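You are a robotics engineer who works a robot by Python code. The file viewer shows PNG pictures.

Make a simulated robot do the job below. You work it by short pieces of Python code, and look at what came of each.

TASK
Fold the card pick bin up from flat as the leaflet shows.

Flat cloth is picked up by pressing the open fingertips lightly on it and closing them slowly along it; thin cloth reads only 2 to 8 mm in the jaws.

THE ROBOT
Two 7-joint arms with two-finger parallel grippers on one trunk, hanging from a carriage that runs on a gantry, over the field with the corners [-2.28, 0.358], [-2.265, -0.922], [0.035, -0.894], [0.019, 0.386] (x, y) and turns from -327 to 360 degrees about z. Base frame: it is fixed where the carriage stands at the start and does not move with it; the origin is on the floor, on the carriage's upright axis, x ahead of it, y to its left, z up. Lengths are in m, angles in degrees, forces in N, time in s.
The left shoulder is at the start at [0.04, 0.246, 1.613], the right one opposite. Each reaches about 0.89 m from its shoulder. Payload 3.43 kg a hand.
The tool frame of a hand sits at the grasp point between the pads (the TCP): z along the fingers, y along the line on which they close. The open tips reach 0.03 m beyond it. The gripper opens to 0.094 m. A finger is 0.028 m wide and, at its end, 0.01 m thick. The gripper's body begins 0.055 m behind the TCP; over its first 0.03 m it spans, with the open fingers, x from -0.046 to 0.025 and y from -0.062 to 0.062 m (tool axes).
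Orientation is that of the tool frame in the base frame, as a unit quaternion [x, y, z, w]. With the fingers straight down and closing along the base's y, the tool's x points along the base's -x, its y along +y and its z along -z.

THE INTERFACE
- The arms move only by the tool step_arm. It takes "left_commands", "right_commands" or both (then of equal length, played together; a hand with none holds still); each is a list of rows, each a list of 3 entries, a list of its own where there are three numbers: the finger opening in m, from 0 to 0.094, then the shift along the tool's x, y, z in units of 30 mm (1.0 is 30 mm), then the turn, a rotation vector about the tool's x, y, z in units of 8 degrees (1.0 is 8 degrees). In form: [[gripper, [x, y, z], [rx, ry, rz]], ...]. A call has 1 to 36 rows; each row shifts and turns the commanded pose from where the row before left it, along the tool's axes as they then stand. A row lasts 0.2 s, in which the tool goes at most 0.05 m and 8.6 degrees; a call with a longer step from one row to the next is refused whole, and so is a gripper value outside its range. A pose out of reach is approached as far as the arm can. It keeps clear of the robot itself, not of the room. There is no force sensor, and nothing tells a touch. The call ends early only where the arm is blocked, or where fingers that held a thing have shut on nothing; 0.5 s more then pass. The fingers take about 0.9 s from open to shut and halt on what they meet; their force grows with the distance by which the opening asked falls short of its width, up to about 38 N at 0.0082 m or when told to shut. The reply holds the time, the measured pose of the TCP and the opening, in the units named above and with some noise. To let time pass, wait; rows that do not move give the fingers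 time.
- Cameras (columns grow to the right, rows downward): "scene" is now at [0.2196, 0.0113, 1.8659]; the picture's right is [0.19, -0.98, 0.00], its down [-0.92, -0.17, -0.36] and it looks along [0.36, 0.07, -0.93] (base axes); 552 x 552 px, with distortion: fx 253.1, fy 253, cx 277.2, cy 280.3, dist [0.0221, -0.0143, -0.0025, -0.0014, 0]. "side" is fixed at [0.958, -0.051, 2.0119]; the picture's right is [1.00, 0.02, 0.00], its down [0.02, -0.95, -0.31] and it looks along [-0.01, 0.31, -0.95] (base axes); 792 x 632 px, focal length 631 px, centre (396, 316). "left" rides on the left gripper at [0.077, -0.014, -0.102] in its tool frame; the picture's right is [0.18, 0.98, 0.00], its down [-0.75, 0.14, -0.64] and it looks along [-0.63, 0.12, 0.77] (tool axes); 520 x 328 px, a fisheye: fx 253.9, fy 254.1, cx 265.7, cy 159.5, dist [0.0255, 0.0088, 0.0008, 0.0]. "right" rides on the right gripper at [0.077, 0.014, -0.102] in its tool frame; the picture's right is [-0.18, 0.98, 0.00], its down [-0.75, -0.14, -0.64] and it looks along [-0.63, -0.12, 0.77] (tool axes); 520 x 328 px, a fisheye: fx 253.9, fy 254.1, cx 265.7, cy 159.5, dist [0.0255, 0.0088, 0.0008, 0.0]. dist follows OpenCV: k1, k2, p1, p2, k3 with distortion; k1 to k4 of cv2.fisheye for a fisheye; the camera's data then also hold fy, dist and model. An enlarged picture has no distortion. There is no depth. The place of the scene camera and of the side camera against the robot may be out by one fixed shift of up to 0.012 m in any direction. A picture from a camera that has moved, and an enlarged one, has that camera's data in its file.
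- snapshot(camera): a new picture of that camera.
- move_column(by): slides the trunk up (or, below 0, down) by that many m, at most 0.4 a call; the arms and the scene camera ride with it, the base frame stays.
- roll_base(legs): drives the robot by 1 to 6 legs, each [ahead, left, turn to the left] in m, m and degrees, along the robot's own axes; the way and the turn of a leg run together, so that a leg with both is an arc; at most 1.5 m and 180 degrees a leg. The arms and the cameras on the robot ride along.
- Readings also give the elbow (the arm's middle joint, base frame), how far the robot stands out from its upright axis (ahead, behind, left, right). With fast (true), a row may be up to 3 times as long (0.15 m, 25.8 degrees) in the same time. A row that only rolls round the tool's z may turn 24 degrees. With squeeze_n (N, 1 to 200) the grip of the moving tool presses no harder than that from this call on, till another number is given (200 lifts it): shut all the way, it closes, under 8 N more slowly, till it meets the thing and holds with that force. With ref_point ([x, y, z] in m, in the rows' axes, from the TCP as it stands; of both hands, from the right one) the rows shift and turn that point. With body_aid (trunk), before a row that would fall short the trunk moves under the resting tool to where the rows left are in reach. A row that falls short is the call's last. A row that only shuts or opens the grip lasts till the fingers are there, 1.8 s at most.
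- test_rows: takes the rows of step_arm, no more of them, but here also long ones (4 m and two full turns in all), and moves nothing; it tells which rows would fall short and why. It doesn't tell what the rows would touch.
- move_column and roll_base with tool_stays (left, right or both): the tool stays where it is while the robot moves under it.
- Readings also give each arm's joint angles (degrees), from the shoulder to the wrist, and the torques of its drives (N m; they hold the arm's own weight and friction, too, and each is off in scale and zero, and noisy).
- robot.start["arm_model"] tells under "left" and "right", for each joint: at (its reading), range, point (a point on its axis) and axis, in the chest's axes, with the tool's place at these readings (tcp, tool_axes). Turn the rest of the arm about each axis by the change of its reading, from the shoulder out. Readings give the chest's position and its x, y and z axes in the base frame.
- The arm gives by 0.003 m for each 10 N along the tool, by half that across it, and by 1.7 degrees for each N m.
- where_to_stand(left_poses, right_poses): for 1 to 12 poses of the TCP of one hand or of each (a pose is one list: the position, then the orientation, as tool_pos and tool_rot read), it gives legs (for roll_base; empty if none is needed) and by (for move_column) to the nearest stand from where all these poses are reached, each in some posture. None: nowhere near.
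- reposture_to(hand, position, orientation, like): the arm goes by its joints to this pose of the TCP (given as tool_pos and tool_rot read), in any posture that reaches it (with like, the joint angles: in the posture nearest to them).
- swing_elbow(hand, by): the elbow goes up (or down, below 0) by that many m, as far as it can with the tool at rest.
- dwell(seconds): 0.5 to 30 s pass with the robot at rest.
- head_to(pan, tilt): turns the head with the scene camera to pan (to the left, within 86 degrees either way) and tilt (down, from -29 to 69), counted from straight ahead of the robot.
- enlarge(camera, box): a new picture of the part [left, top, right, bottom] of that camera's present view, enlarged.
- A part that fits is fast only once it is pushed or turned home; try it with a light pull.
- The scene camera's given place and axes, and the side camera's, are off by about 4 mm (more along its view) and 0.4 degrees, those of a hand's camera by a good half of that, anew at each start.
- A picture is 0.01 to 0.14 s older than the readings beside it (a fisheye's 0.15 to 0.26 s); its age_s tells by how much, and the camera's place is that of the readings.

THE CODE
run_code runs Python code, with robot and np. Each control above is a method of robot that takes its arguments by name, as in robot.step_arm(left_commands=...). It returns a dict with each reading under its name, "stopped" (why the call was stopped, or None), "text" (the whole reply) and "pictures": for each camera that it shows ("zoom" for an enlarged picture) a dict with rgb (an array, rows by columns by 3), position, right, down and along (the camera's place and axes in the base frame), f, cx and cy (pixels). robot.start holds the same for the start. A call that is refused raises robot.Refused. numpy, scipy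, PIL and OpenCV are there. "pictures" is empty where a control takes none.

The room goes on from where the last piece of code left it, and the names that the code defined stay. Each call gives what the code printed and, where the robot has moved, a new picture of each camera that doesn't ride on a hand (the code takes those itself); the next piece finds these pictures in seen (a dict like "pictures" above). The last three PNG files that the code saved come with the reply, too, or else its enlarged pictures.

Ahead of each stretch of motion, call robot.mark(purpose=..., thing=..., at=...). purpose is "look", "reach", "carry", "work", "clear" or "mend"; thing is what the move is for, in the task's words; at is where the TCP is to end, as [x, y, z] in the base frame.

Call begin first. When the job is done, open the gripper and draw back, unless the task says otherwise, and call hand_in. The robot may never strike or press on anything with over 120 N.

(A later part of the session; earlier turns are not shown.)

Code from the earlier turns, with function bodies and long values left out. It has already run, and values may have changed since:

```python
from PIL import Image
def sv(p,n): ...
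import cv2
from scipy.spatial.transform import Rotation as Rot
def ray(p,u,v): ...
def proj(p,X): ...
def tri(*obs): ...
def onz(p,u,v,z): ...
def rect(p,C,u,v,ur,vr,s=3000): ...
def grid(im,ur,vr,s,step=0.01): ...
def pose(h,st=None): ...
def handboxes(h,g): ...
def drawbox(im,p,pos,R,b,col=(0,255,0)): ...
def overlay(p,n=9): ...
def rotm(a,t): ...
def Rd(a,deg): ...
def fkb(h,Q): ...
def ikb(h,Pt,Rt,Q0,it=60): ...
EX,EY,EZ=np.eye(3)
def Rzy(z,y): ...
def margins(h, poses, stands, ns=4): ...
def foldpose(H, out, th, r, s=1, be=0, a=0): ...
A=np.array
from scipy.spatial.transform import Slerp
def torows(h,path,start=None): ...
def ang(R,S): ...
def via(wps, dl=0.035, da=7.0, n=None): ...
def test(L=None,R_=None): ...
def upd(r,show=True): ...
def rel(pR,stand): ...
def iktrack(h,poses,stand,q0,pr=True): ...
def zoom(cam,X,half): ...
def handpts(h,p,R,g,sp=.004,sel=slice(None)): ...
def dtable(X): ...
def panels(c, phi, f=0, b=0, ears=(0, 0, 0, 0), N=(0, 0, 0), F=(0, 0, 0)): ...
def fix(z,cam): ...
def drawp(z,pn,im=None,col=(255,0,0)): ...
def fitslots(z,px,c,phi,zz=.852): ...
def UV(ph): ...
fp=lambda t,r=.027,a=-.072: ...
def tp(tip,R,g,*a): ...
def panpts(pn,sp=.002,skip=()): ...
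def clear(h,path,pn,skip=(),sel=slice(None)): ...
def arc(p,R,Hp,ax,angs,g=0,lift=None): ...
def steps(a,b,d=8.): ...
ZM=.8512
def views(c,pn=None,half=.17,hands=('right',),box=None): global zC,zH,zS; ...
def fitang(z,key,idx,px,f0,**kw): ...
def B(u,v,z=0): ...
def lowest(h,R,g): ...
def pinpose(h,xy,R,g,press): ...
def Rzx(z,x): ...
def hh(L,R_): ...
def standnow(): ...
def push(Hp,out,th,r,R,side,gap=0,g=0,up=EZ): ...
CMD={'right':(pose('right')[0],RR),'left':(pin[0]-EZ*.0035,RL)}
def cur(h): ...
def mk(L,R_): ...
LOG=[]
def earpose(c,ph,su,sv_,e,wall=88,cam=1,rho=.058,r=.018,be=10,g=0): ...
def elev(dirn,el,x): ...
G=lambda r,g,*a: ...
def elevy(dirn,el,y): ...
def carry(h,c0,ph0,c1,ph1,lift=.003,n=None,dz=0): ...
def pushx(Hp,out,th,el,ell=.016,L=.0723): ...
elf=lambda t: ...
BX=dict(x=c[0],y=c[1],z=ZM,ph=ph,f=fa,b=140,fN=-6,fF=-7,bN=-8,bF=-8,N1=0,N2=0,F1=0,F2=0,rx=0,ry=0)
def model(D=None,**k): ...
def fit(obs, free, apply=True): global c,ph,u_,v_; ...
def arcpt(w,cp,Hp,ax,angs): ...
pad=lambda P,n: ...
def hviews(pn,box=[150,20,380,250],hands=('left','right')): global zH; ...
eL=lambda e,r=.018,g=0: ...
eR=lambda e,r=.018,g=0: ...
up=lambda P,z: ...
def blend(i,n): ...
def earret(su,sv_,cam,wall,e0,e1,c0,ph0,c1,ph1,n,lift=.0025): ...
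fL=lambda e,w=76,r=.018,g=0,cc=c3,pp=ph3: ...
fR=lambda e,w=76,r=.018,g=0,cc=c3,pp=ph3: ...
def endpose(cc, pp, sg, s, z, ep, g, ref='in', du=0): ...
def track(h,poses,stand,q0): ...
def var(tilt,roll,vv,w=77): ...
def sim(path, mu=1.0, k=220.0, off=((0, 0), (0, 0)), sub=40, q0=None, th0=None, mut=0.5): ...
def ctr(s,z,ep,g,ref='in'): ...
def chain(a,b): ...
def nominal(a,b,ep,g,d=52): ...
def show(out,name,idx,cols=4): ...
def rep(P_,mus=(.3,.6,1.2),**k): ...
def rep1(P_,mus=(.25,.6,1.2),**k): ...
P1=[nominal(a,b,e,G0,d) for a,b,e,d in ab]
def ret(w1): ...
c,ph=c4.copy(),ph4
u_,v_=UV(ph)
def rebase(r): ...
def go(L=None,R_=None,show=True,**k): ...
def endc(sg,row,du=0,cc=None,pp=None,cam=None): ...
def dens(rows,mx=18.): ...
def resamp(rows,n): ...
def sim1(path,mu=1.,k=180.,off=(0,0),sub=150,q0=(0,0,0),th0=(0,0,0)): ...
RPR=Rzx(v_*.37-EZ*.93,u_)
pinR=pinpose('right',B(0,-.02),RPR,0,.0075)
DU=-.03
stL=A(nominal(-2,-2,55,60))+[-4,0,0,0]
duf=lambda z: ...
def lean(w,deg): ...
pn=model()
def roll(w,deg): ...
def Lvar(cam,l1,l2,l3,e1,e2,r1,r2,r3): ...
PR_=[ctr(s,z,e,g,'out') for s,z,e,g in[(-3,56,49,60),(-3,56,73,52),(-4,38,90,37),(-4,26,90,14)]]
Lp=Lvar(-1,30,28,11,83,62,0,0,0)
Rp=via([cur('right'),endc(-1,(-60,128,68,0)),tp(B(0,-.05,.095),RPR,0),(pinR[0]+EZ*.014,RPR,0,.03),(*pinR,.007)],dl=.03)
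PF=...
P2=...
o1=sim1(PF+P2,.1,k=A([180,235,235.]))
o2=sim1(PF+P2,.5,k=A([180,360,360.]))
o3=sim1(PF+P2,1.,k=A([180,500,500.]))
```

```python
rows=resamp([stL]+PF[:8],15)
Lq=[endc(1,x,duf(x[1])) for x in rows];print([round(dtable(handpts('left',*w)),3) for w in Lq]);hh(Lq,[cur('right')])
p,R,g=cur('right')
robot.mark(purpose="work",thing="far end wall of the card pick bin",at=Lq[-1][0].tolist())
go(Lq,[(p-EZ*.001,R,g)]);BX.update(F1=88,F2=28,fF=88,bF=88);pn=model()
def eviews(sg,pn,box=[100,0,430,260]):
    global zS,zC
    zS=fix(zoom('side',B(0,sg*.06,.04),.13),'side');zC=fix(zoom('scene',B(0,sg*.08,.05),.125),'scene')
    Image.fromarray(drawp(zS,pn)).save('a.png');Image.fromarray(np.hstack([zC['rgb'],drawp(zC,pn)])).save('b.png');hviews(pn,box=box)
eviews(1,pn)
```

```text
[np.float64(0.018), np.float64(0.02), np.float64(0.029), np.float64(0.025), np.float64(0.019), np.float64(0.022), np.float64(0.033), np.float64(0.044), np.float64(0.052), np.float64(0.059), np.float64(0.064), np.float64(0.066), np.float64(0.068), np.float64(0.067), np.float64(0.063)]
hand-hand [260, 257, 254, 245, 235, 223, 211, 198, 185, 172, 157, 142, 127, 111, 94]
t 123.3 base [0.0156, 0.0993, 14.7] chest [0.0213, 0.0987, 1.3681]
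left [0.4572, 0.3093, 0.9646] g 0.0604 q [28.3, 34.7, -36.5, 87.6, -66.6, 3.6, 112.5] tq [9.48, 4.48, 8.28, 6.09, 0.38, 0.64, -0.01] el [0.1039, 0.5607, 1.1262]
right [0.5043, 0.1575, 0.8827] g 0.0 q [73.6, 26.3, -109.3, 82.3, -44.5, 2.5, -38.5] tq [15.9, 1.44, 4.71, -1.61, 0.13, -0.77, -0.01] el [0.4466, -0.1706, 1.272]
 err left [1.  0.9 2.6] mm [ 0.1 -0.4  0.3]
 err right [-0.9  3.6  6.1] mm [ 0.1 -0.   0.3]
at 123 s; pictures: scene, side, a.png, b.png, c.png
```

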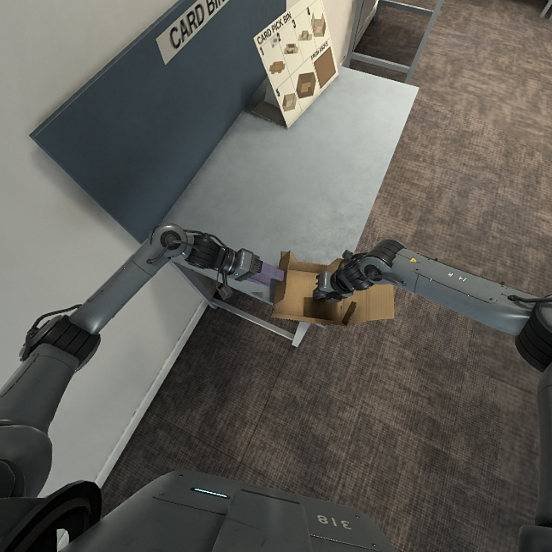

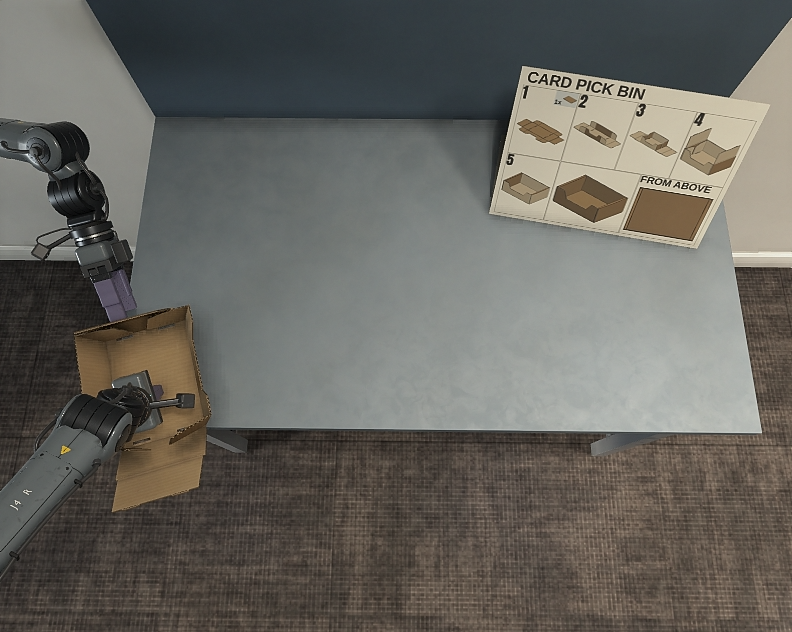

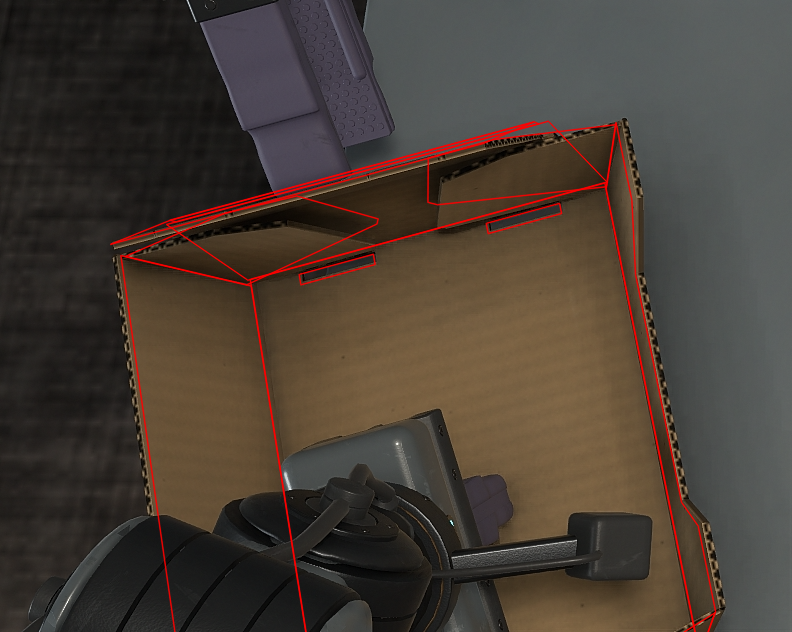

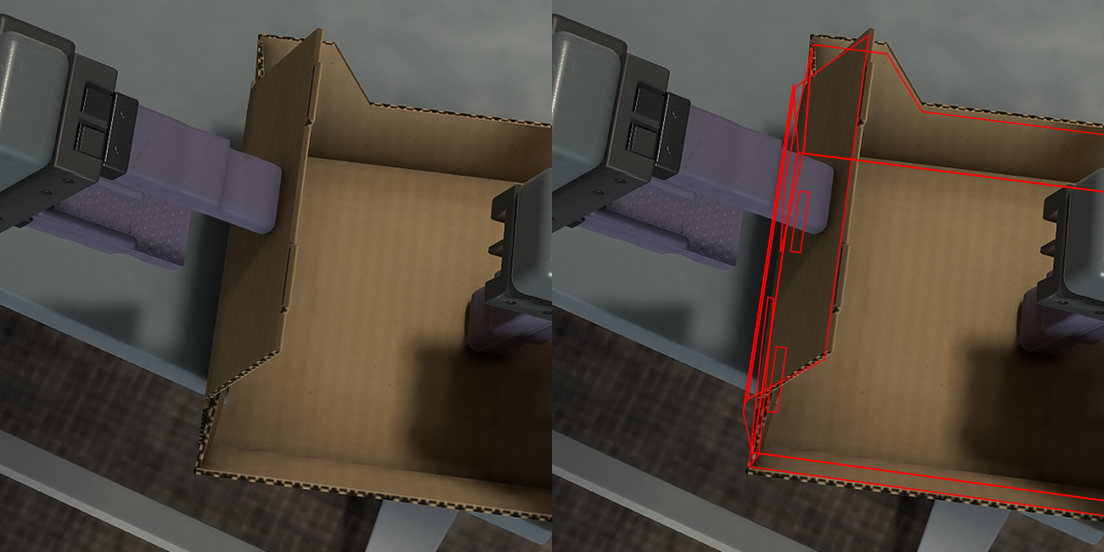

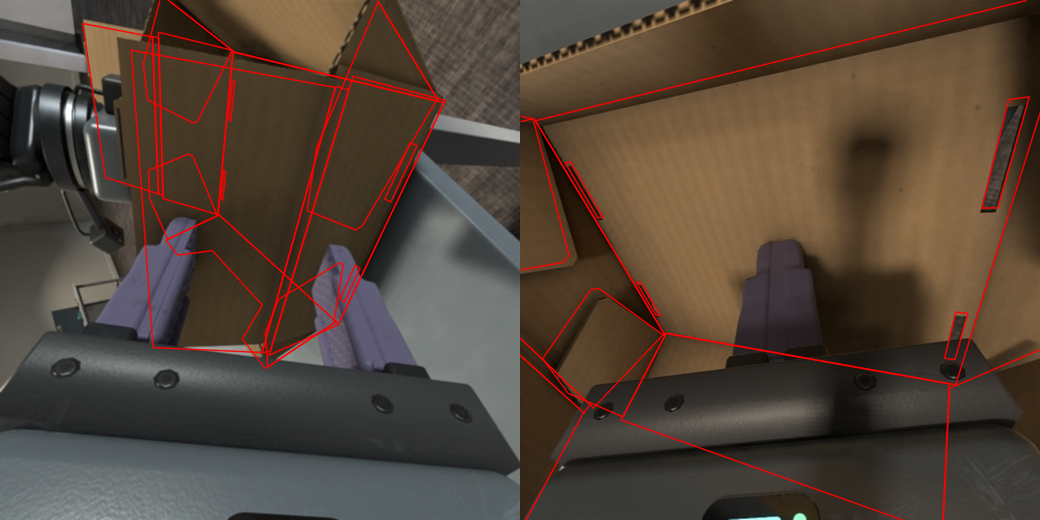

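```python
fit([(zH['left'],'Fi',3,(118,39)),(zS,'Fi',3,(113,249)),(zS,'f',6,(624,120)),(zS,'b',2,(116,258)),(zS,'fF',3,(441,178)),(zS,'bF',3,(288,222)),(zH['left'],'Fo',3,(345,74))],['F1','F2','f','b','fF','bF'])
P2=[ctr(s,z,e,g,'out') for s,z,e,g in[(-8,65,35,60),(-5,61,42,60),(-3.5,59,49,60),(-3,58,57,60),(-3,57,65,60)]]
o=sim1(PF[:8]+P2,.3,k=A([180,290,290.]),off=(0,1.5))
for x in o[6:]: print(x[5].round(),np.degrees(x[0][3:]).round(),round(x[2]),x[1].round(1))
Lq=[endc(1,x) for x in dens([PF[7]]+P2,6)];hh(Lq,[cur('right')]);clear('right',[cur('right')],model(F1=95,F2=75),skip=('base',))
go(Lq,None);BX.update(F1=93,F2=80,fF=100,bF=100);pn=model();eviews(1,pn)
```

```text
{'F1': 92.286, 'F2': 20.9322, 'f': 66.1977, 'b': 69.1815, 'fF': 96.812, 'bF': 96.9052} res mm [ 3.2  4.7 -1.7 -0.1  0.2  0.4 -0.8 -0.1 -0.1  0.   0.4 -0.  -1.9 -0.4]
[ 2. 94. 34. 60.] [88. 17. 15.] 48 [ 1.9  0.  -1.4 -1.4]
[ 9. 90. 35. 60.] [91. 17. 15.] 45 [ 2.2  0.  -1.5 -1.8]
[15. 83. 42. 60.] [94. 22. 19.] 42 [ 2.9  0.  -1.4 -2.7]
[19. 79. 49. 60.] [95. 28. 24.] 41 [ 3.7  0.  -1.1 -3.7]
[22. 74. 57. 60.] [96. 35. 27.] 41 [ 4.2  0.  -0.9 -4.2]
[24. 70. 65. 60.] [97. 42. 31.] 41 [ 4.5  0.  -0.7 -4.5]
hand-hand [89, 85, 79, 73, 68, 64, 57, 53]
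right 23bN/-5
t 125.3 base [0.0156, 0.0993, 14.7] chest [0.0195, 0.0996, 1.3676]
left [0.4686, 0.2772, 0.9533] g 0.0605 q [46.3, 27.6, -56.2, 88.6, -76.3, -21.1, 133.8] tq [9.74, -0.23, 6.74, 2.95, 0.26, -0.24, 0.18] el [0.1934, 0.5366, 1.1649]
right [0.5044, 0.1575, 0.8826] g 0.0 q [73.6, 26.3, -109.3, 82.2, -44.5, 2.5, -38.6] tq [16.13, 1.08, 4.8, -1.07, 0.26, -0.78, 0.04] el [0.4469, -0.1741, 1.2709]
 err left [2.  1.7 5.2] mm [-0.8 -0.5  0. ]
 err right [-0.8  3.6  6. ] mm [ 0.1 -0.   0.3]
at 125 s; pictures: scene, side, a.png, b.png, c.png
```

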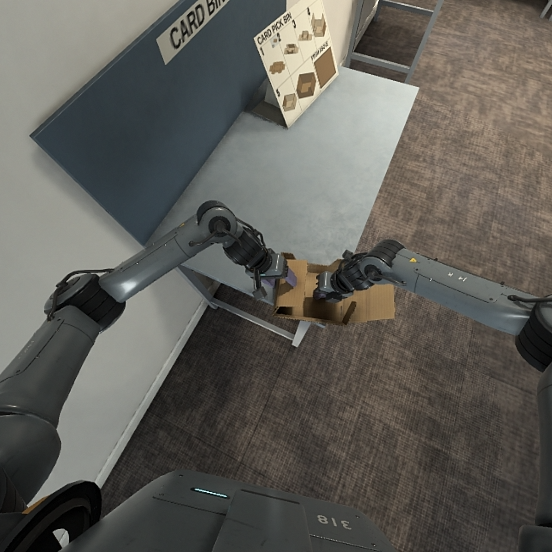

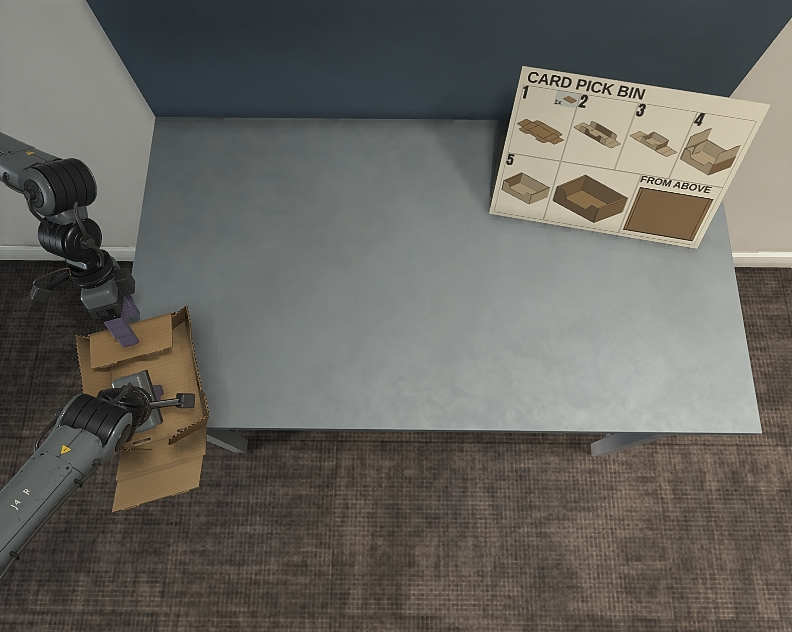

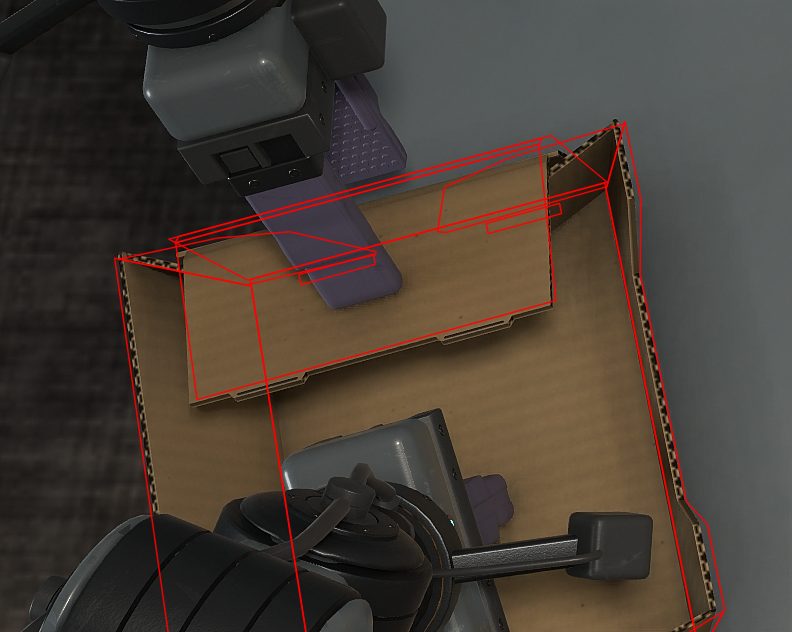

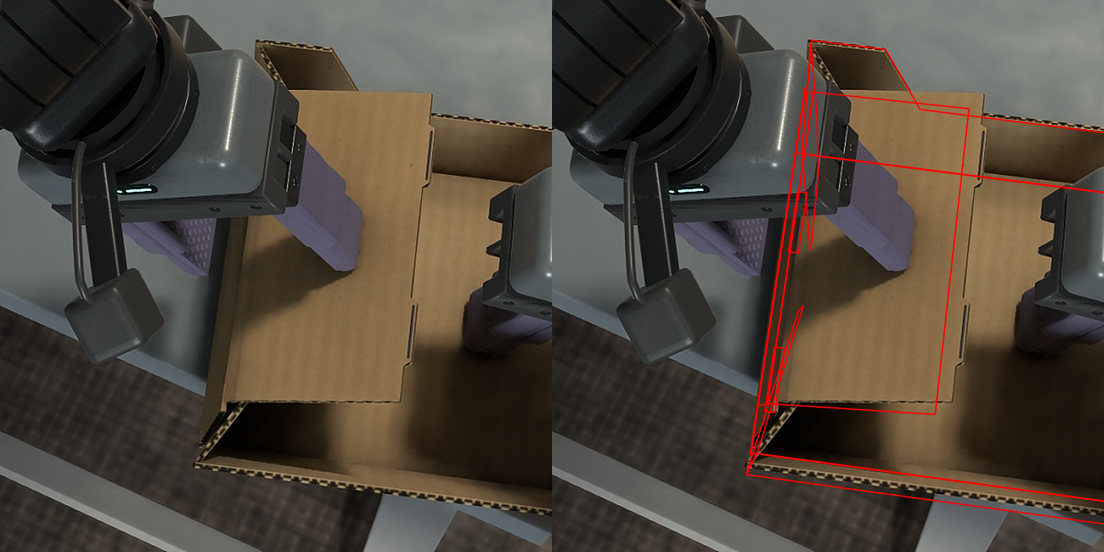

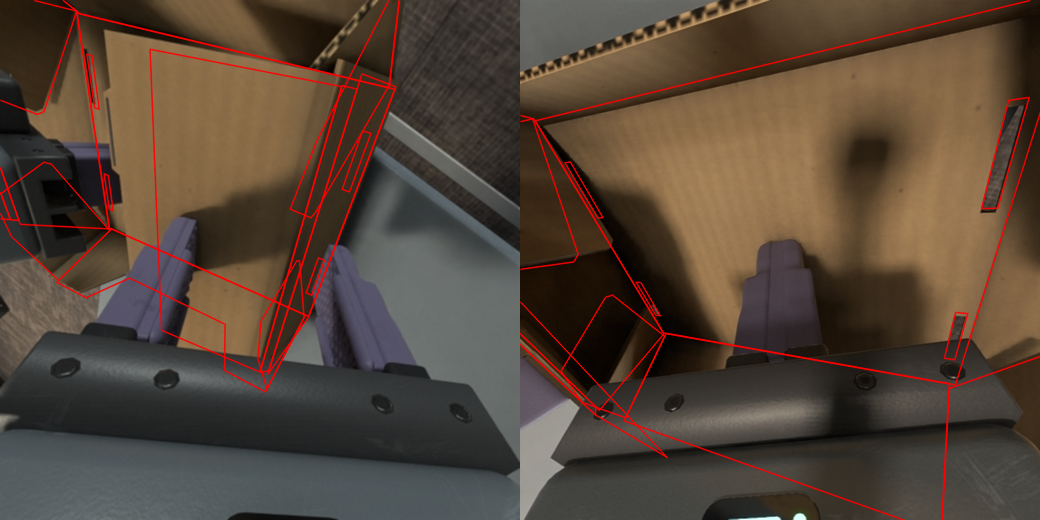

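```python
BX.update(F1=100,F2=60,fF=115,bF=115)
fit([(zH['left'],'Fi',3,(106,30)),(zS,'Fi',3,(189,403)),(zS,'Fi',2,(552,307)),(zS,'f',6,(616,122)),(zS,'b',2,(122,255)),(zS,'fF',(1,2),(556,167)),(zS,'bF',(1,2),(178,269)),(zS,'Fo',2,(559,152)),(zH['left'],'Fo',3,(340,60))],['F1','F2','f','b','fF','bF'])
pn=model();zr=robot.enlarge(camera='right',box=[10,40,200,240])['pictures']['zoom'];pr=robot.snapshot(camera='right')['pictures']['right']
gm=lambda im:(255*(im/255.)**.6).astype(np.uint8)
Image.fromarray(np.hstack([gm(zr['rgb']),drawp(zr,pn,gm(zr['rgb']))])).save('a.png');Image.fromarray(gm(pr['rgb'])).resize((1040,656),Image.BICUBIC).save('b.png')
for k in('fF','bF','Fi'): X=pn[k]-B(0,.108);print(k,(np.stack([X@u_,-X@v_,X[:,2]],1)*1000).round().tolist())
```

```text
{'F1': 99.994, 'F2': 61.7665, 'f': 68.8534, 'b': 72.2504, 'fF': 119.452, 'bF': 122.2768} res mm [ 1.6  5.1 -2.3  1.  -2.  -0.8 -0.  -0.  -0.1 -0.3  0.  -0.  -1.6  1.8 -2.4  4.6]
fF [[78.0, 3.0, 3.0], [102.0, 3.0, 65.0], [63.0, 26.0, 77.0], [38.0, 39.0, 74.0], [21.0, 39.0, 29.0], [22.0, 37.0, 24.0]]
bF [[-78.0, 3.0, 3.0], [-98.0, 3.0, 67.0], [-59.0, 28.0, 76.0], [-35.0, 42.0, 71.0], [-21.0, 42.0, 25.0], [-23.0, 40.0, 20.0]]
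Fi [[-74.0, 17.0, 78.0], [74.0, 17.0, 78.0], [71.0, 84.0, 100.0], [-71.0, 84.0, 100.0]]
at 125 s; pictures: a.png, b.png
```

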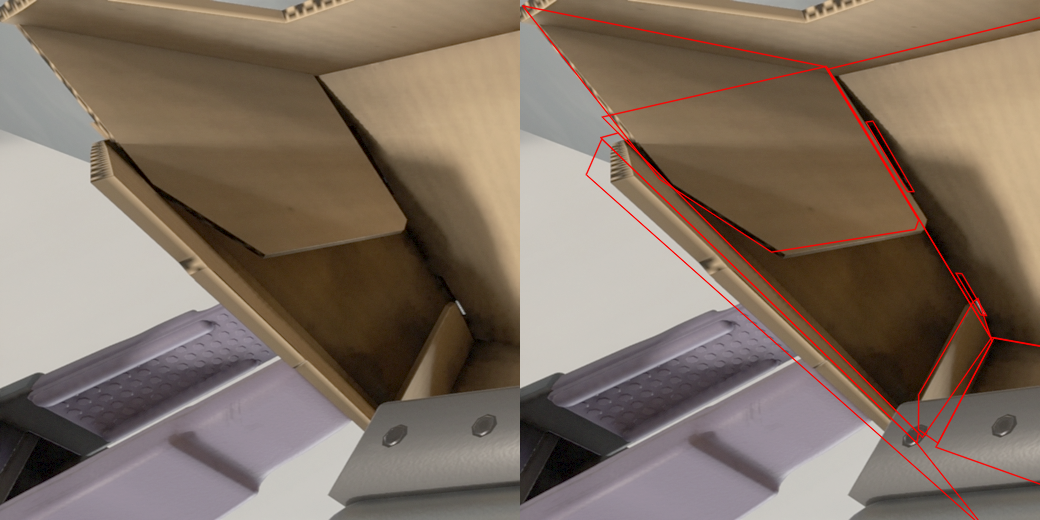

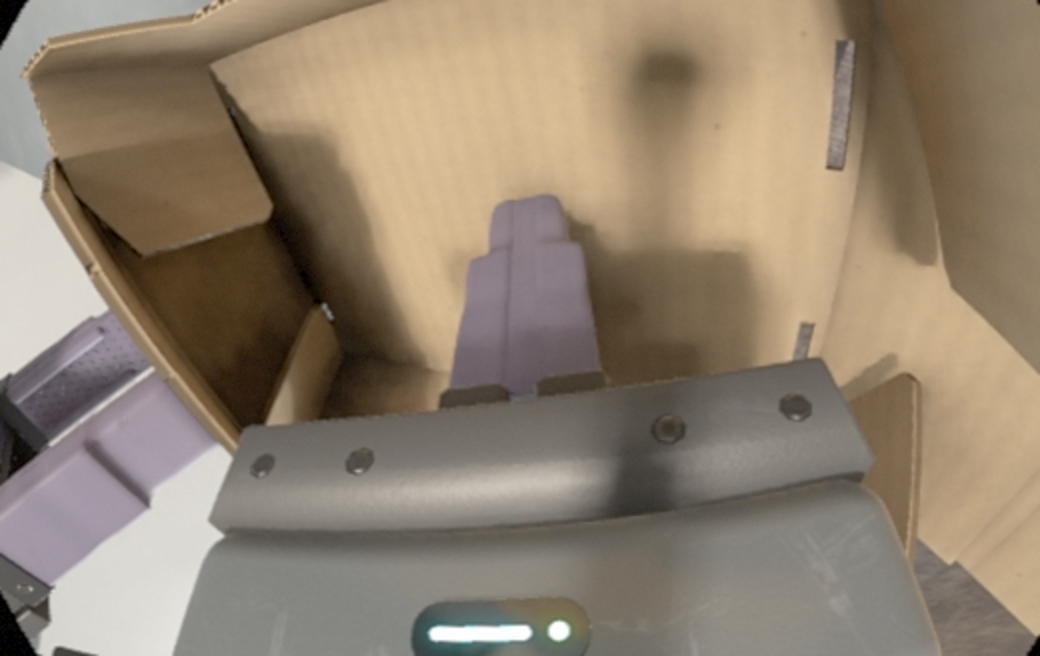

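```python
P3=[ctr(s,z,e,g) for s,z,e,g in[(46,79,68,57),(42,73,72,54),(40,65,77,51)]]
P4=[ctr(s,z,e,g) for s,z,e,g in[(42,54,83,47),(41,44,88,45),(38,34,90,42),(32,26,90,36),(25,21,90,29),(18,19,90,22),(10,18,90,14)]]
for mu,k2 in((.1,290),(.5,340),(1.,380)):
    o=sim1(PF[:8]+P2+P3+P4,mu,k=A([180,k2,k2*1.]),off=(0,2.5));print(mu)
    for x in o[11:]: print('  ',x[5].round(),np.degrees(x[0][3:]).round(),round(x[2]),x[1].round(1))
Lq=[endc(1,x) for x in P3]
test(Lq+[endc(1,x) for x in P4],None);hh(Lq+[endc(1,x) for x in P4],[cur('right')])
go(Lq,None);BX.update(F1=91,F2=100,fF=100,bF=100);pn=model();eviews(1,pn,box=[30,10,400,250])
```

```text
0.1
   [24. 70. 65. 60.] [101.  38.  27.] 37 [ 4.6  0.  -1.1 -4.5]
   [20. 68. 68. 57.] [100.  42.  28.] 32 [ 5.5  0.  -0.4 -5.5]
   [16. 65. 72. 54.] [98. 49. 34.] 30 [ 6.5  0.   0.4 -6.5]
   [15. 59. 77. 51.] [93. 58. 44.] 35 [ 6.3  0.   1.  -6.2]
   [19. 51. 83. 47.] [86. 64. 55.] 49 [ 4.9  1.4  0.2 -4.6]
   [19. 43. 88. 45.] [87. 69. 60.] 52 [ 4.9  4.2  0.7 -7.1]
   [17. 34. 90. 42.] [90. 73. 66.] 53 [ 5.   2.6  0.9 -3.9]
   [14. 26. 90. 36.] [89. 78. 72.] 55 [ 5.1  3.2  0.9 -3.3]
   [10. 21. 90. 29.] [89. 82. 77.] 56 [ 5.2  3.7  1.  -2.8]
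   [ 7. 19. 90. 22.] [89. 83. 83.] 56 [ 5.5  4.5  1.  -1.3]
   [ 3. 18. 90. 14.] [89. 87. 88.] 54 [ 7.4  6.5  0.9 -0.7]
0.5
   [24. 70. 65. 60.] [97. 41. 31.] 42 [ 5.2  0.  -0.1 -5.3]
   [20. 68. 68. 57.] [92. 45. 36.] 41 [ 5.6  0.   1.  -5.7]
   [16. 65. 72. 54.] [89. 51. 42.] 41 [ 6.   0.   1.3 -6. ]
   [15. 59. 77. 51.] [88. 58. 47.] 42 [ 6.3  0.   1.5 -6.2]
   [19. 51. 83. 47.] [92. 65. 51.] 42 [ 6.5  0.   1.3 -6.7]
   [19. 43. 88. 45.] [93. 72. 56.] 45 [ 6.4  0.   1.7 -6.9]
   [17. 34. 90. 42.] [90. 76. 63.] 53 [ 5.8  0.3  2.2 -6.1]
   [14. 26. 90. 36.] [90. 81. 69.] 55 [ 5.8  1.3  2.3 -6.1]
   [10. 21. 90. 29.] [90. 85. 73.] 56 [ 6.   2.2  2.3 -6. ]
   [ 7. 19. 90. 22.] [89. 87. 79.] 55 [ 6.3  3.5  2.2 -5.1]
   [ 3. 18. 90. 14.] [89. 88. 87.] 54 [ 8.5  6.6  1.8 -4.3]
1.0
   [24. 70. 65. 60.] [94. 42. 34.] 45 [ 5.5  0.   0.5 -5.7]
   [20. 68. 68. 57.] [90. 46. 39.] 45 [ 5.9  0.   1.5 -6.1]
   [16. 65. 72. 54.] [86. 52. 44.] 45 [ 6.3  0.   1.5 -6.2]
   [15. 59. 77. 51.] [85. 58. 49.] 45 [ 6.6  0.   1.7 -6.4]
   [19. 51. 83. 47.] [89. 64. 53.] 46 [ 6.8  0.   1.6 -6.8]
   [19. 43. 88. 45.] [92. 71. 57.] 46 [ 7.   0.   1.9 -7.5]
   [17. 34. 90. 42.] [95. 79. 60.] 47 [ 7.1  0.   2.2 -9.1]
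   [14. 26. 90. 36.] [93. 85. 65.] 52 [ 6.7  0.   3.  -9. ]
   [10. 21. 90. 29.] [90. 89. 70.] 55 [ 6.5  0.5  3.1 -8.8]
   [ 7. 19. 90. 22.] [90. 91. 75.] 55 [ 6.9  2.4  3.  -9.3]
   [ 3. 18. 90. 14.] [89. 93. 82.] 54 [  9.3   6.3   2.5 -10.2]
rows [10] every row is in reach
hand-hand [59, 64, 65, 60, 56, 51, 51, 53, 56, 60]
t 126.3 base [0.0156, 0.0992, 14.7] chest [0.0211, 0.0989, 1.369]
left [0.4693, 0.2713, 0.9566] g 0.0528 q [56.2, 24.5, -68.0, 86.7, -79.7, -22.0, 143.4] tq [5.19, 12.0, -0.85, -8.12, -1.82, -3.04, 0.11] el [0.2303, 0.5284, 1.1999]
right [0.5045, 0.1574, 0.8826] g 0.0 q [73.5, 26.2, -109.3, 82.2, -44.3, 2.6, -38.6] tq [16.44, 3.09, 4.22, -2.04, -0.38, -1.22, 0.08] el [0.4415, -0.1705, 1.2705]
 err left [ 3.6 -7.2 16.9] mm [-2.8 -1.  -0.3]
 err right [-0.7  3.5  6. ] mm [0.3 0.1 0.3]
Traceback (most recent call last):
  File "code81", line 9, in <module>
    go(Lq,None);BX.update(F1=91,F2=100,fF=100,bF=100);pn=model();eviews(1,pn,box=[30,10,400,250])
    ~~^^^^^^^^^
  File "code64", line 10, in go
    if np.linalg.norm(pose(h)[0]-CMD[h][0])>.014 or r.get('stopped'): raise RuntimeError('off target '+r['text'])
                                                                      ^^^^^^^^^^^^^^^^^^^^^^^^^^^^^^^^^^^^^^^^^^^
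RuntimeError: off target time: 126.3
left_tool_pos: [0.4693, 0.2713, 0.9566]
left_tool_rot: [-0.149, 0.979, -0.137, 0.022]
left_gripper_width: 0.0528
left_joint angles: [56.2, 24.5, -68.0, 86.7, -79.7, -22.0, 143.4]
left_joint torques: [5.19, 12.0, -0.85, -8.12, -1.82, -3.04, 0.11]
left_elbow: [0.2303, 0.5284, 1.1999]
right_tool_pos: [0.5045, 0.1574, 0.8826]
right_tool_rot: [0.97, 0.153, -0.03, -0.189]
right_gripper_width: 0.0
right_joint angles: [73.5, 26.2, -109.3, 82.2, -44.3, 2.6, -38.6]
right_joint torques: [16.44, 3.09, 4.22, -2.04, -0.38, -1.22, 0.08]
right_elbow: [0.4415, -0.1705, 1.2705]
left joints allow a turn about the tool's z of: [350.0, -30.0]
trunk travel left (down, up): [-0.522, 0.259]
robot x, y, heading: [0.0156, 0.0992, 14.7]
stands out: [0.591, 0.094, 0.439, 0.451]
chest position: [0.0211, 0.0989, 1.369]
chest axes: [[0.9668, 0.2555, 0.001], [-0.2555, 0.9668, -0.0011], [-0.0012, 0.0009, 1.0]]
head pan, tilt: [10.7, 68.8]
at 126 s; pictures: scene, side
```

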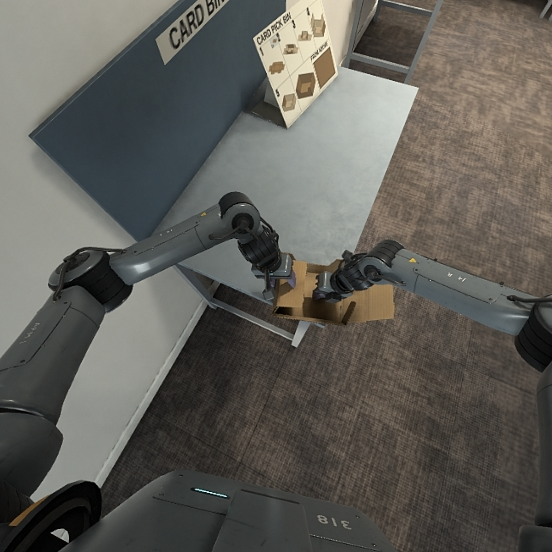

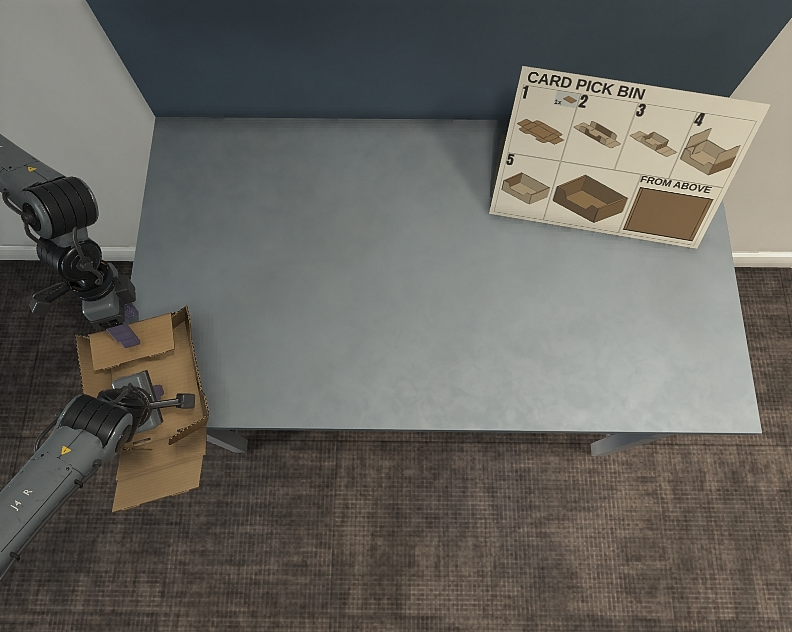

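```python
pn=model();eviews(1,pn,box=[30,10,400,250])
zr=robot.enlarge(camera='right',box=[5,30,150,175])['pictures']['zoom']
z1=fix(zoom('side',B(.08,.095,.075),.04),'side');z2=fix(zoom('scene',B(-.08,.095,.075),.045),'scene')
Image.fromarray(np.hstack([gm(zr['rgb']),cv2.resize(gm(z1['rgb']),(651,520)),cv2.resize(gm(z2['rgb']),(520,520))])).save('a.png')
```

```text
at 126 s; pictures: b.png, c.png, a.png
```

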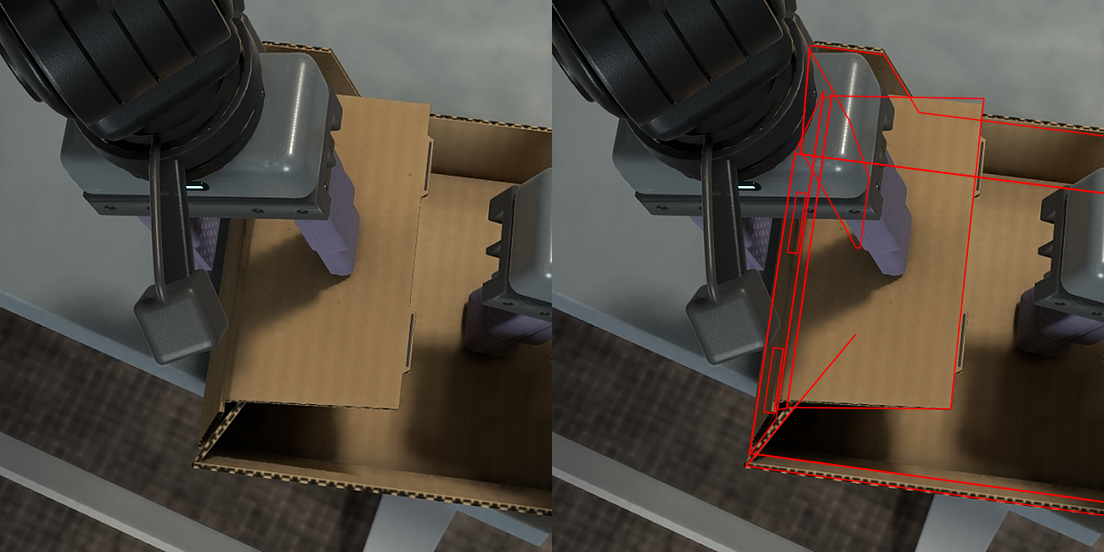

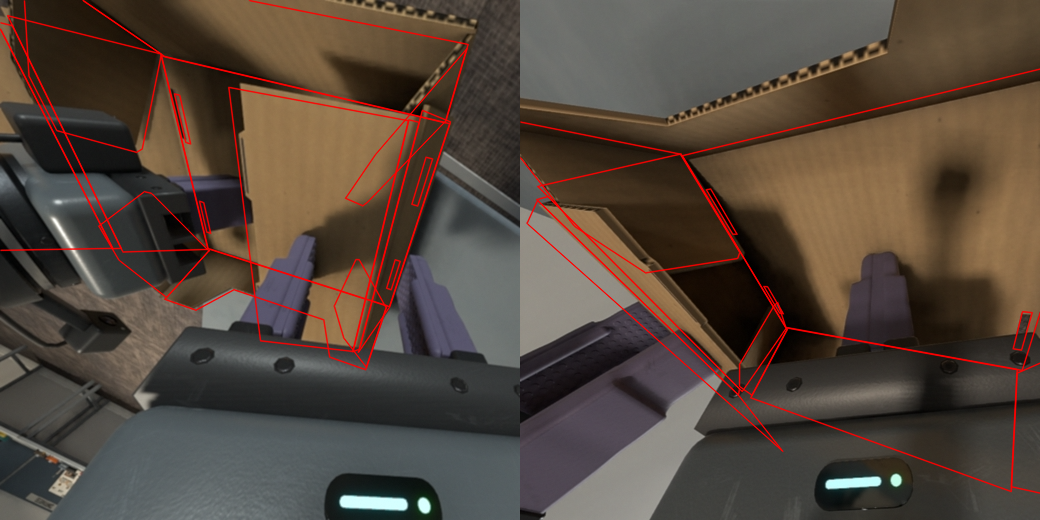

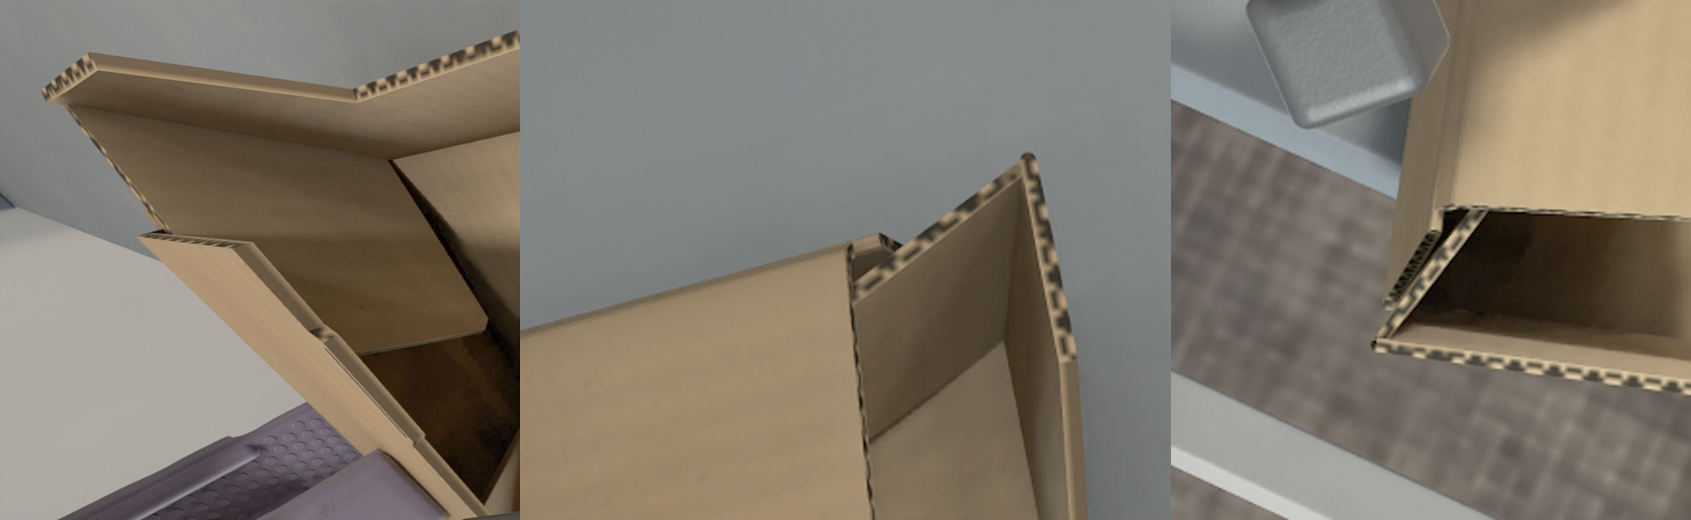

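```python
def rowof(st,h,sg):
    p,R=pose(h,st);X=p+.03*R[:,2]-B(0,sg*.108);w=-sg*v_;return A([X@w*1000,X[2]*1000,np.degrees(np.arctan2(-R[2,2],R[:,2]@w)),st[h+'_gripper_width']*1000]),X@u_*1000
for st,(a,b) in zip(LOG[-3:],((92.3,21),(100,62),(99,70))):
    r_,du=rowof(st,'left',1);tipi=A(ctr(*r_,'out')[:2]);H3,t,no=chain(a,b);print(r_.round(1),round(du,1),'inner tip',tipi.round(1),'d',((tipi-H3)@t).round(1),'gap',((tipi-H3)@no).round(1))
def wrench(h,s1,s0):
    Q=A([s1[h+'_joint angles']]);p,R,Ps,As=fkb(h,Q);Rb=Rd(EZ,s1['robot x, y, heading'][2]);best=[]
    for y in(-.026,.026):
        X=p[0]+R[0]@[0,y,.03];J=np.cross(As[0],X-Ps[0]);dt=A(s1[h+'_joint torques'])-A(s0[h+'_joint torques']);W=A([.4,.4,.6,.6,1.5,1.5,1.5])
        F,res,*_=np.linalg.lstsq(J*W[:,None],dt*W,rcond=None);F=Rb@F;print('push u,v,z',round(F@u_,1),round(F@v_,1),round(F[2],1),res)
wrench('left',LOG[-1],LOG[-2])
path=[stL]+PF[:7]+[rowof(LOG[-3],'left',1)[0]]+[A(x)+[-.5,2.5,0,0] for x in P2[:-1]]+[rowof(LOG[-2],'left',1)[0]-[0,1.5,0,0]]
for mu in(.1,.3,.6,1.):
    for k2 in(290.,400.,520.):
        o=sim1(path,mu,k=A([180,k2,k2]));print(mu,k2,[(np.degrees(x[0][3:]).round().tolist(),round(x[2]),x[1][2:].round(1).tolist()) for x in(o[7],o[-1])])
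```

```text
[ 1.3 96.6 34.  60.4] 1.5 inner tip [ 18.2 121.7] d 43.8 gap 3.8
[23.6 75.1 64.1 60.5] 2.5 inner tip [50.8 88.3] d 35.5 gap -0.2
[24.6 76.6 74.  52.8] 1.3 inner tip [49.9 83.8] d 34.6 gap -0.4
push u,v,z 8.7 9.5 -23.1 [6.8032]
push u,v,z 9.3 11.6 -25.2 [5.4888]
0.1 290.0 [([90.0, 13.0, 11.0], 48, [-1.6, -0.5]), ([101.0, 35.0, 26.0], 36, [-1.3, -4.3])]
0.1 400.0 [([93.0, 9.0, 8.0], 46, [-1.9, -0.5]), ([112.0, 20.0, 16.0], 27, [-2.3, -4.7])]
0.1 520.0 [([95.0, 7.0, 5.0], 46, [-2.1, -0.4]), ([115.0, 14.0, 10.0], 24, [-3.0, -4.3])]
0.3 290.0 [([90.0, 13.0, 11.0], 48, [-1.6, -0.2]), ([97.0, 40.0, 29.0], 41, [-0.8, -4.3])]
0.3 400.0 [([94.0, 9.0, 7.0], 46, [-1.9, -0.1]), ([108.0, 26.0, 21.0], 30, [-0.9, -6.2])]
0.3 520.0 [([96.0, 7.0, 5.0], 46, [-2.1, -0.0]), ([115.0, 15.0, 12.0], 25, [-2.1, -5.5])]
0.6 290.0 [([90.0, 13.0, 11.0], 48, [-1.7, 0.2]), ([94.0, 42.0, 32.0], 45, [-0.4, -4.2])]
0.6 400.0 [([94.0, 9.0, 7.0], 46, [-2.1, 0.4]), ([99.0, 37.0, 28.0], 39, [0.3, -6.5])]
0.6 520.0 [([96.0, 6.0, 5.0], 46, [-2.3, 0.6]), ([109.0, 23.0, 19.0], 28, [0.4, -8.6])]
1.0 290.0 [([90.0, 13.0, 11.0], 48, [-1.8, 0.7]), ([94.0, 42.0, 32.0], 45, [-0.4, -4.2])]
1.0 400.0 [([94.0, 8.0, 7.0], 46, [-2.2, 1.1]), ([96.0, 39.0, 31.0], 43, [0.5, -6.2])]
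1.0 520.0 [([96.0, 6.0, 5.0], 46, [-2.4, 1.2]), ([99.0, 37.0, 29.0], 39, [1.7, -8.7])]
at 126 s; pictures: none, as the robot has not moved
```

```python
BX.update(F1=100,F2=60,fF=119,bF=121);pn=model()
Lp=[endc(1,ctr(45,76,71,57)),endc(1,ctr(49,86,67,57))]
def chamf(pn,k,t=.42): return pn[k][2]*(1-t)+pn[k][3]*t
RE=Rzx(-EZ,-v_)
Xf,Xb=chamf(pn,'fN'),chamf(pn,'bN');print([(((X-c)@u_*1000).round(),((X-c)@v_*1000).round(),((X-c)[2]*1000).round()) for X in(Xf,Xb)])
p,R,g=cur('right');mid=Slerp([0,1],Rot.from_matrix([R,RE]))
hov=tp((Xf+Xb)/2+EZ*.016,RE,.078)
Rp=[cur('right')]*3+via([cur('right'),(p+EZ*.02,R,0,.02),tp(B(0,-.06,.08),mid(.3).as_matrix(),.02),tp(B(0,-.095,.098),mid(.65).as_matrix(),.06),hov],da=8.4)
clear('right',Rp[2:],pn);hh(Lp,Rp)
robot.mark(purpose="mend",thing="long walls of the card pick bin (bring them upright by the near ears)",at=hov[0].tolist())
go(Lp,Rp);views(c,pn,half=.19,hands=());hviews(pn,box=[60,10,460,250])
```

```text
[(np.float64(49.0), np.float64(-126.0), np.float64(77.0)), (np.float64(-44.0), np.float64(-124.0), np.float64(76.0))]
right 1base/-5 12base/14 34base/35 53bN/56 52bN/72 44bN/80 32bN/89 23bN/96 19bN/99 19bN/101 19bN/101 18bN/98 14fN/94
hand-hand [60, 55, 55, 60, 65, 76, 84, 90, 96, 103, 112, 124, 136, 146, 152]
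t 130.3 base [0.0156, 0.0993, 14.7] chest [0.0201, 0.099, 1.3688]
left [0.4672, 0.2769, 0.9568] g 0.0568 q [55.0, 29.7, -68.7, 89.8, -71.8, -15.9, 139.9] tq [11.33, -0.17, 9.6, 3.44, 0.19, 0.18, 0.04] el [0.211, 0.5537, 1.2011]
right [0.5363, 0.0661, 0.9739] g 0.0782 q [84.1, 30.7, -104.8, 91.8, -72.3, -5.8, 58.2] tq [21.06, 1.02, 9.27, -0.05, -0.01, -0.02, 0.1] el [0.4551, -0.1901, 1.3312]
 err left [0.7 1.  3.1] mm [-0.2  0.  -0. ]
 err right [0.3 0.8 0.4] mm [ 0.  -0.3 -0. ]
at 130 s; pictures: scene, side, a.png, b.png, c.png
```

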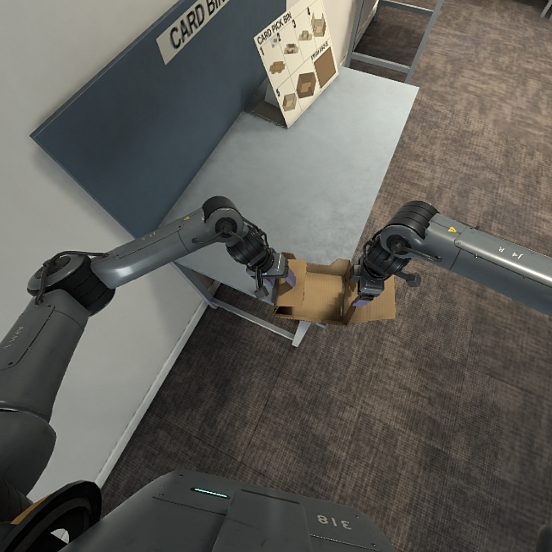

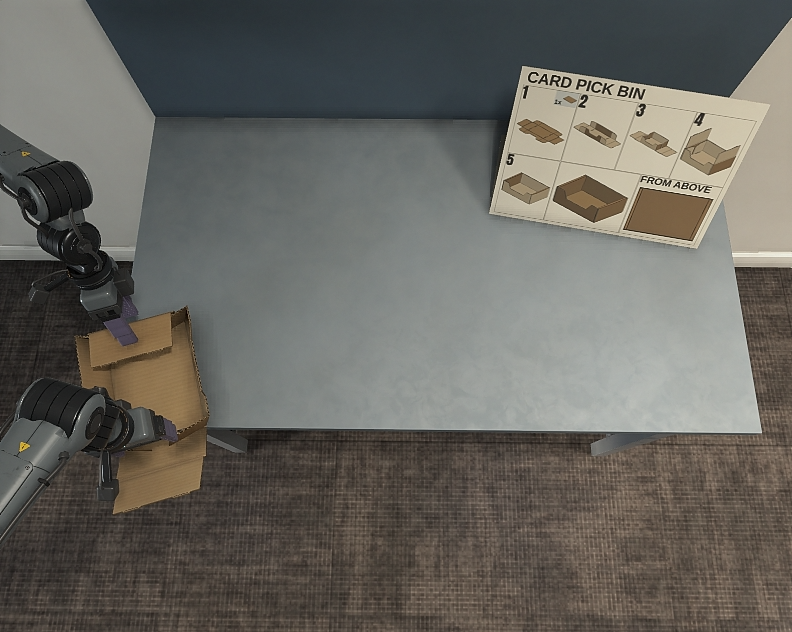

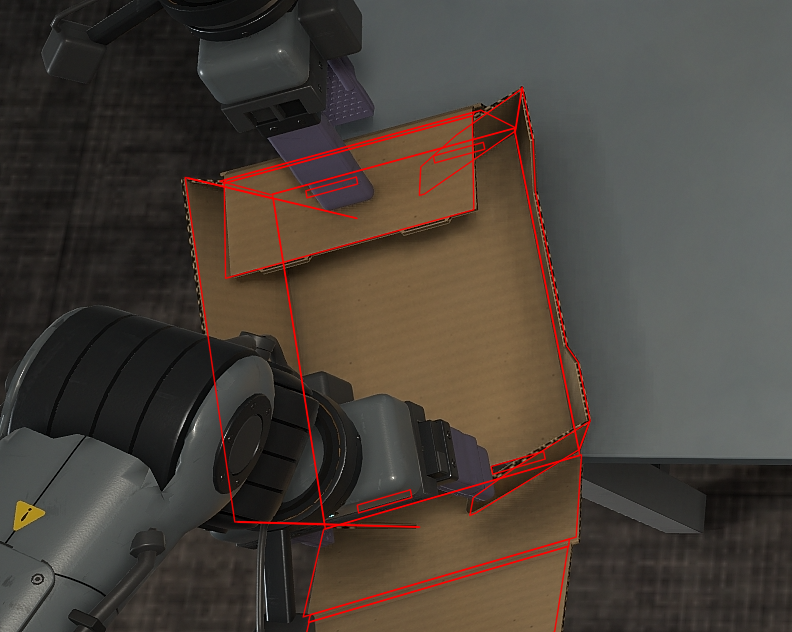

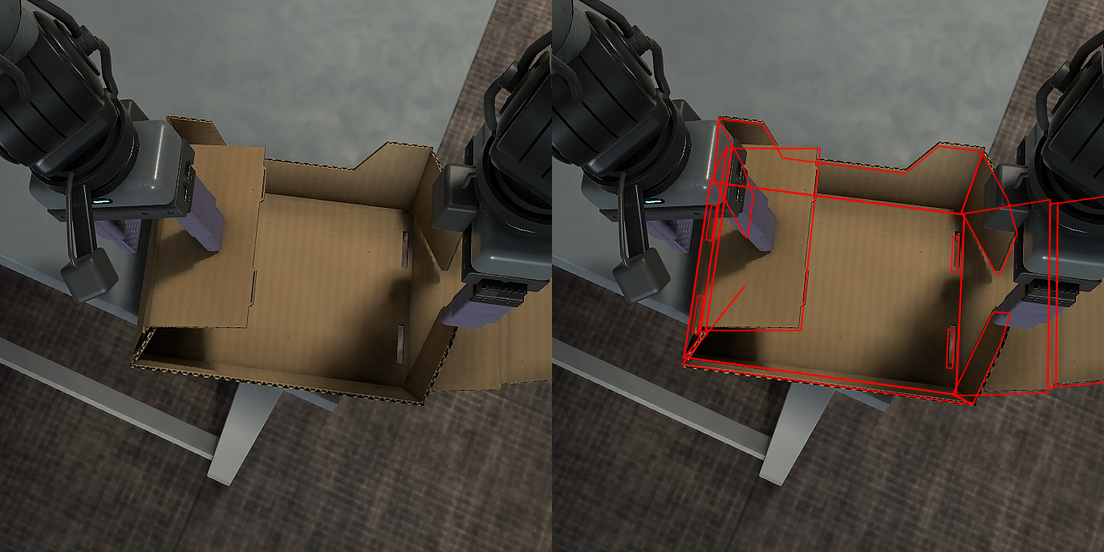

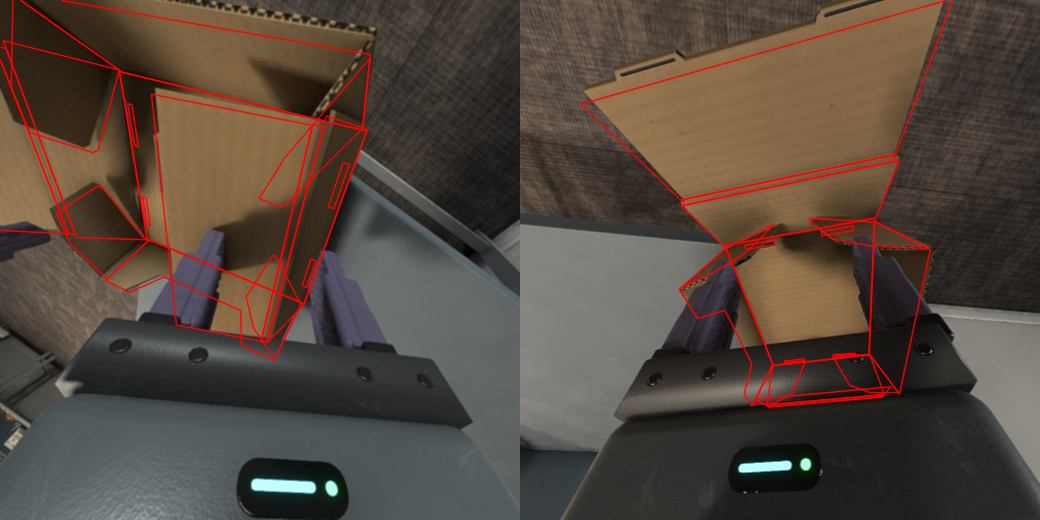

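```python
BX['y']-=.001;c=A([BX['x'],BX['y'],ZM])
f0,b0=BX['f'],BX['b']
def earpress(s,press=.001):
    m=model(f=f0+(87-f0)*s,b=b0+(87-b0)*s,fN=69+13*s,bN=71+11*s);Xf,Xb=chamf(m,'fN'),chamf(m,'bN')
    return tp((Xf+Xb)/2-EZ*press,RE,abs((Xf-Xb)@u_)-.015)
ss=[0,.17,.34,.5]
Rp=[earpress(0,-.006)]+[earpress(s,.001+.001*s) for s in ss]
Rp=[(w[0],w[1],Rp[min(i+1,len(Rp)-1)][2]) for i,w in enumerate(Rp)]
print([(round(w[2]*1000),round((w[0][2]-.03-ZM)*1000)) for w in Rp+[earpress(1)]])
Lp=[cur('left')]*2+[endc(1,ctr(49-k,86,67,57)) for k in(1,2,3)]
go(Lp,Rp);pn=model(f=78,b=79.5,fN=75,bN=76,F1=96,F2=66,fF=112,bF=112);views(c,pn,half=.17,hands=());hviews(pn,box=[130,20,400,220])
```

```text
[(78, 82), (69, 75), (60, 74), (53, 72), (53, 70), (31, 64)]
t 131.8 base [0.0157, 0.0993, 14.7] chest [0.0204, 0.0988, 1.3688]
left [0.4655, 0.2796, 0.9555] g 0.0566 q [54.9, 29.9, -68.8, 89.8, -71.8, -15.9, 139.7] tq [12.02, -0.29, 10.11, 4.02, 0.38, 0.29, 0.07] el [0.2114, 0.5526, 1.1998]
right [0.5339, 0.0708, 0.9539] g 0.0524 q [82.1, 29.1, -105.4, 89.7, -70.8, -7.1, 57.8] tq [17.72, -0.66, 7.26, 0.14, 0.64, 0.08, 0.12] el [0.4541, -0.1858, 1.3202]
 err left [-0.1  1.8  1.8] mm [-0.3  0.2  0.1]
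 err right [1.  1.4 2.7] mm [-0.2 -0.4 -0.2]
at 132 s; pictures: scene, side, a.png, b.png, c.png
```

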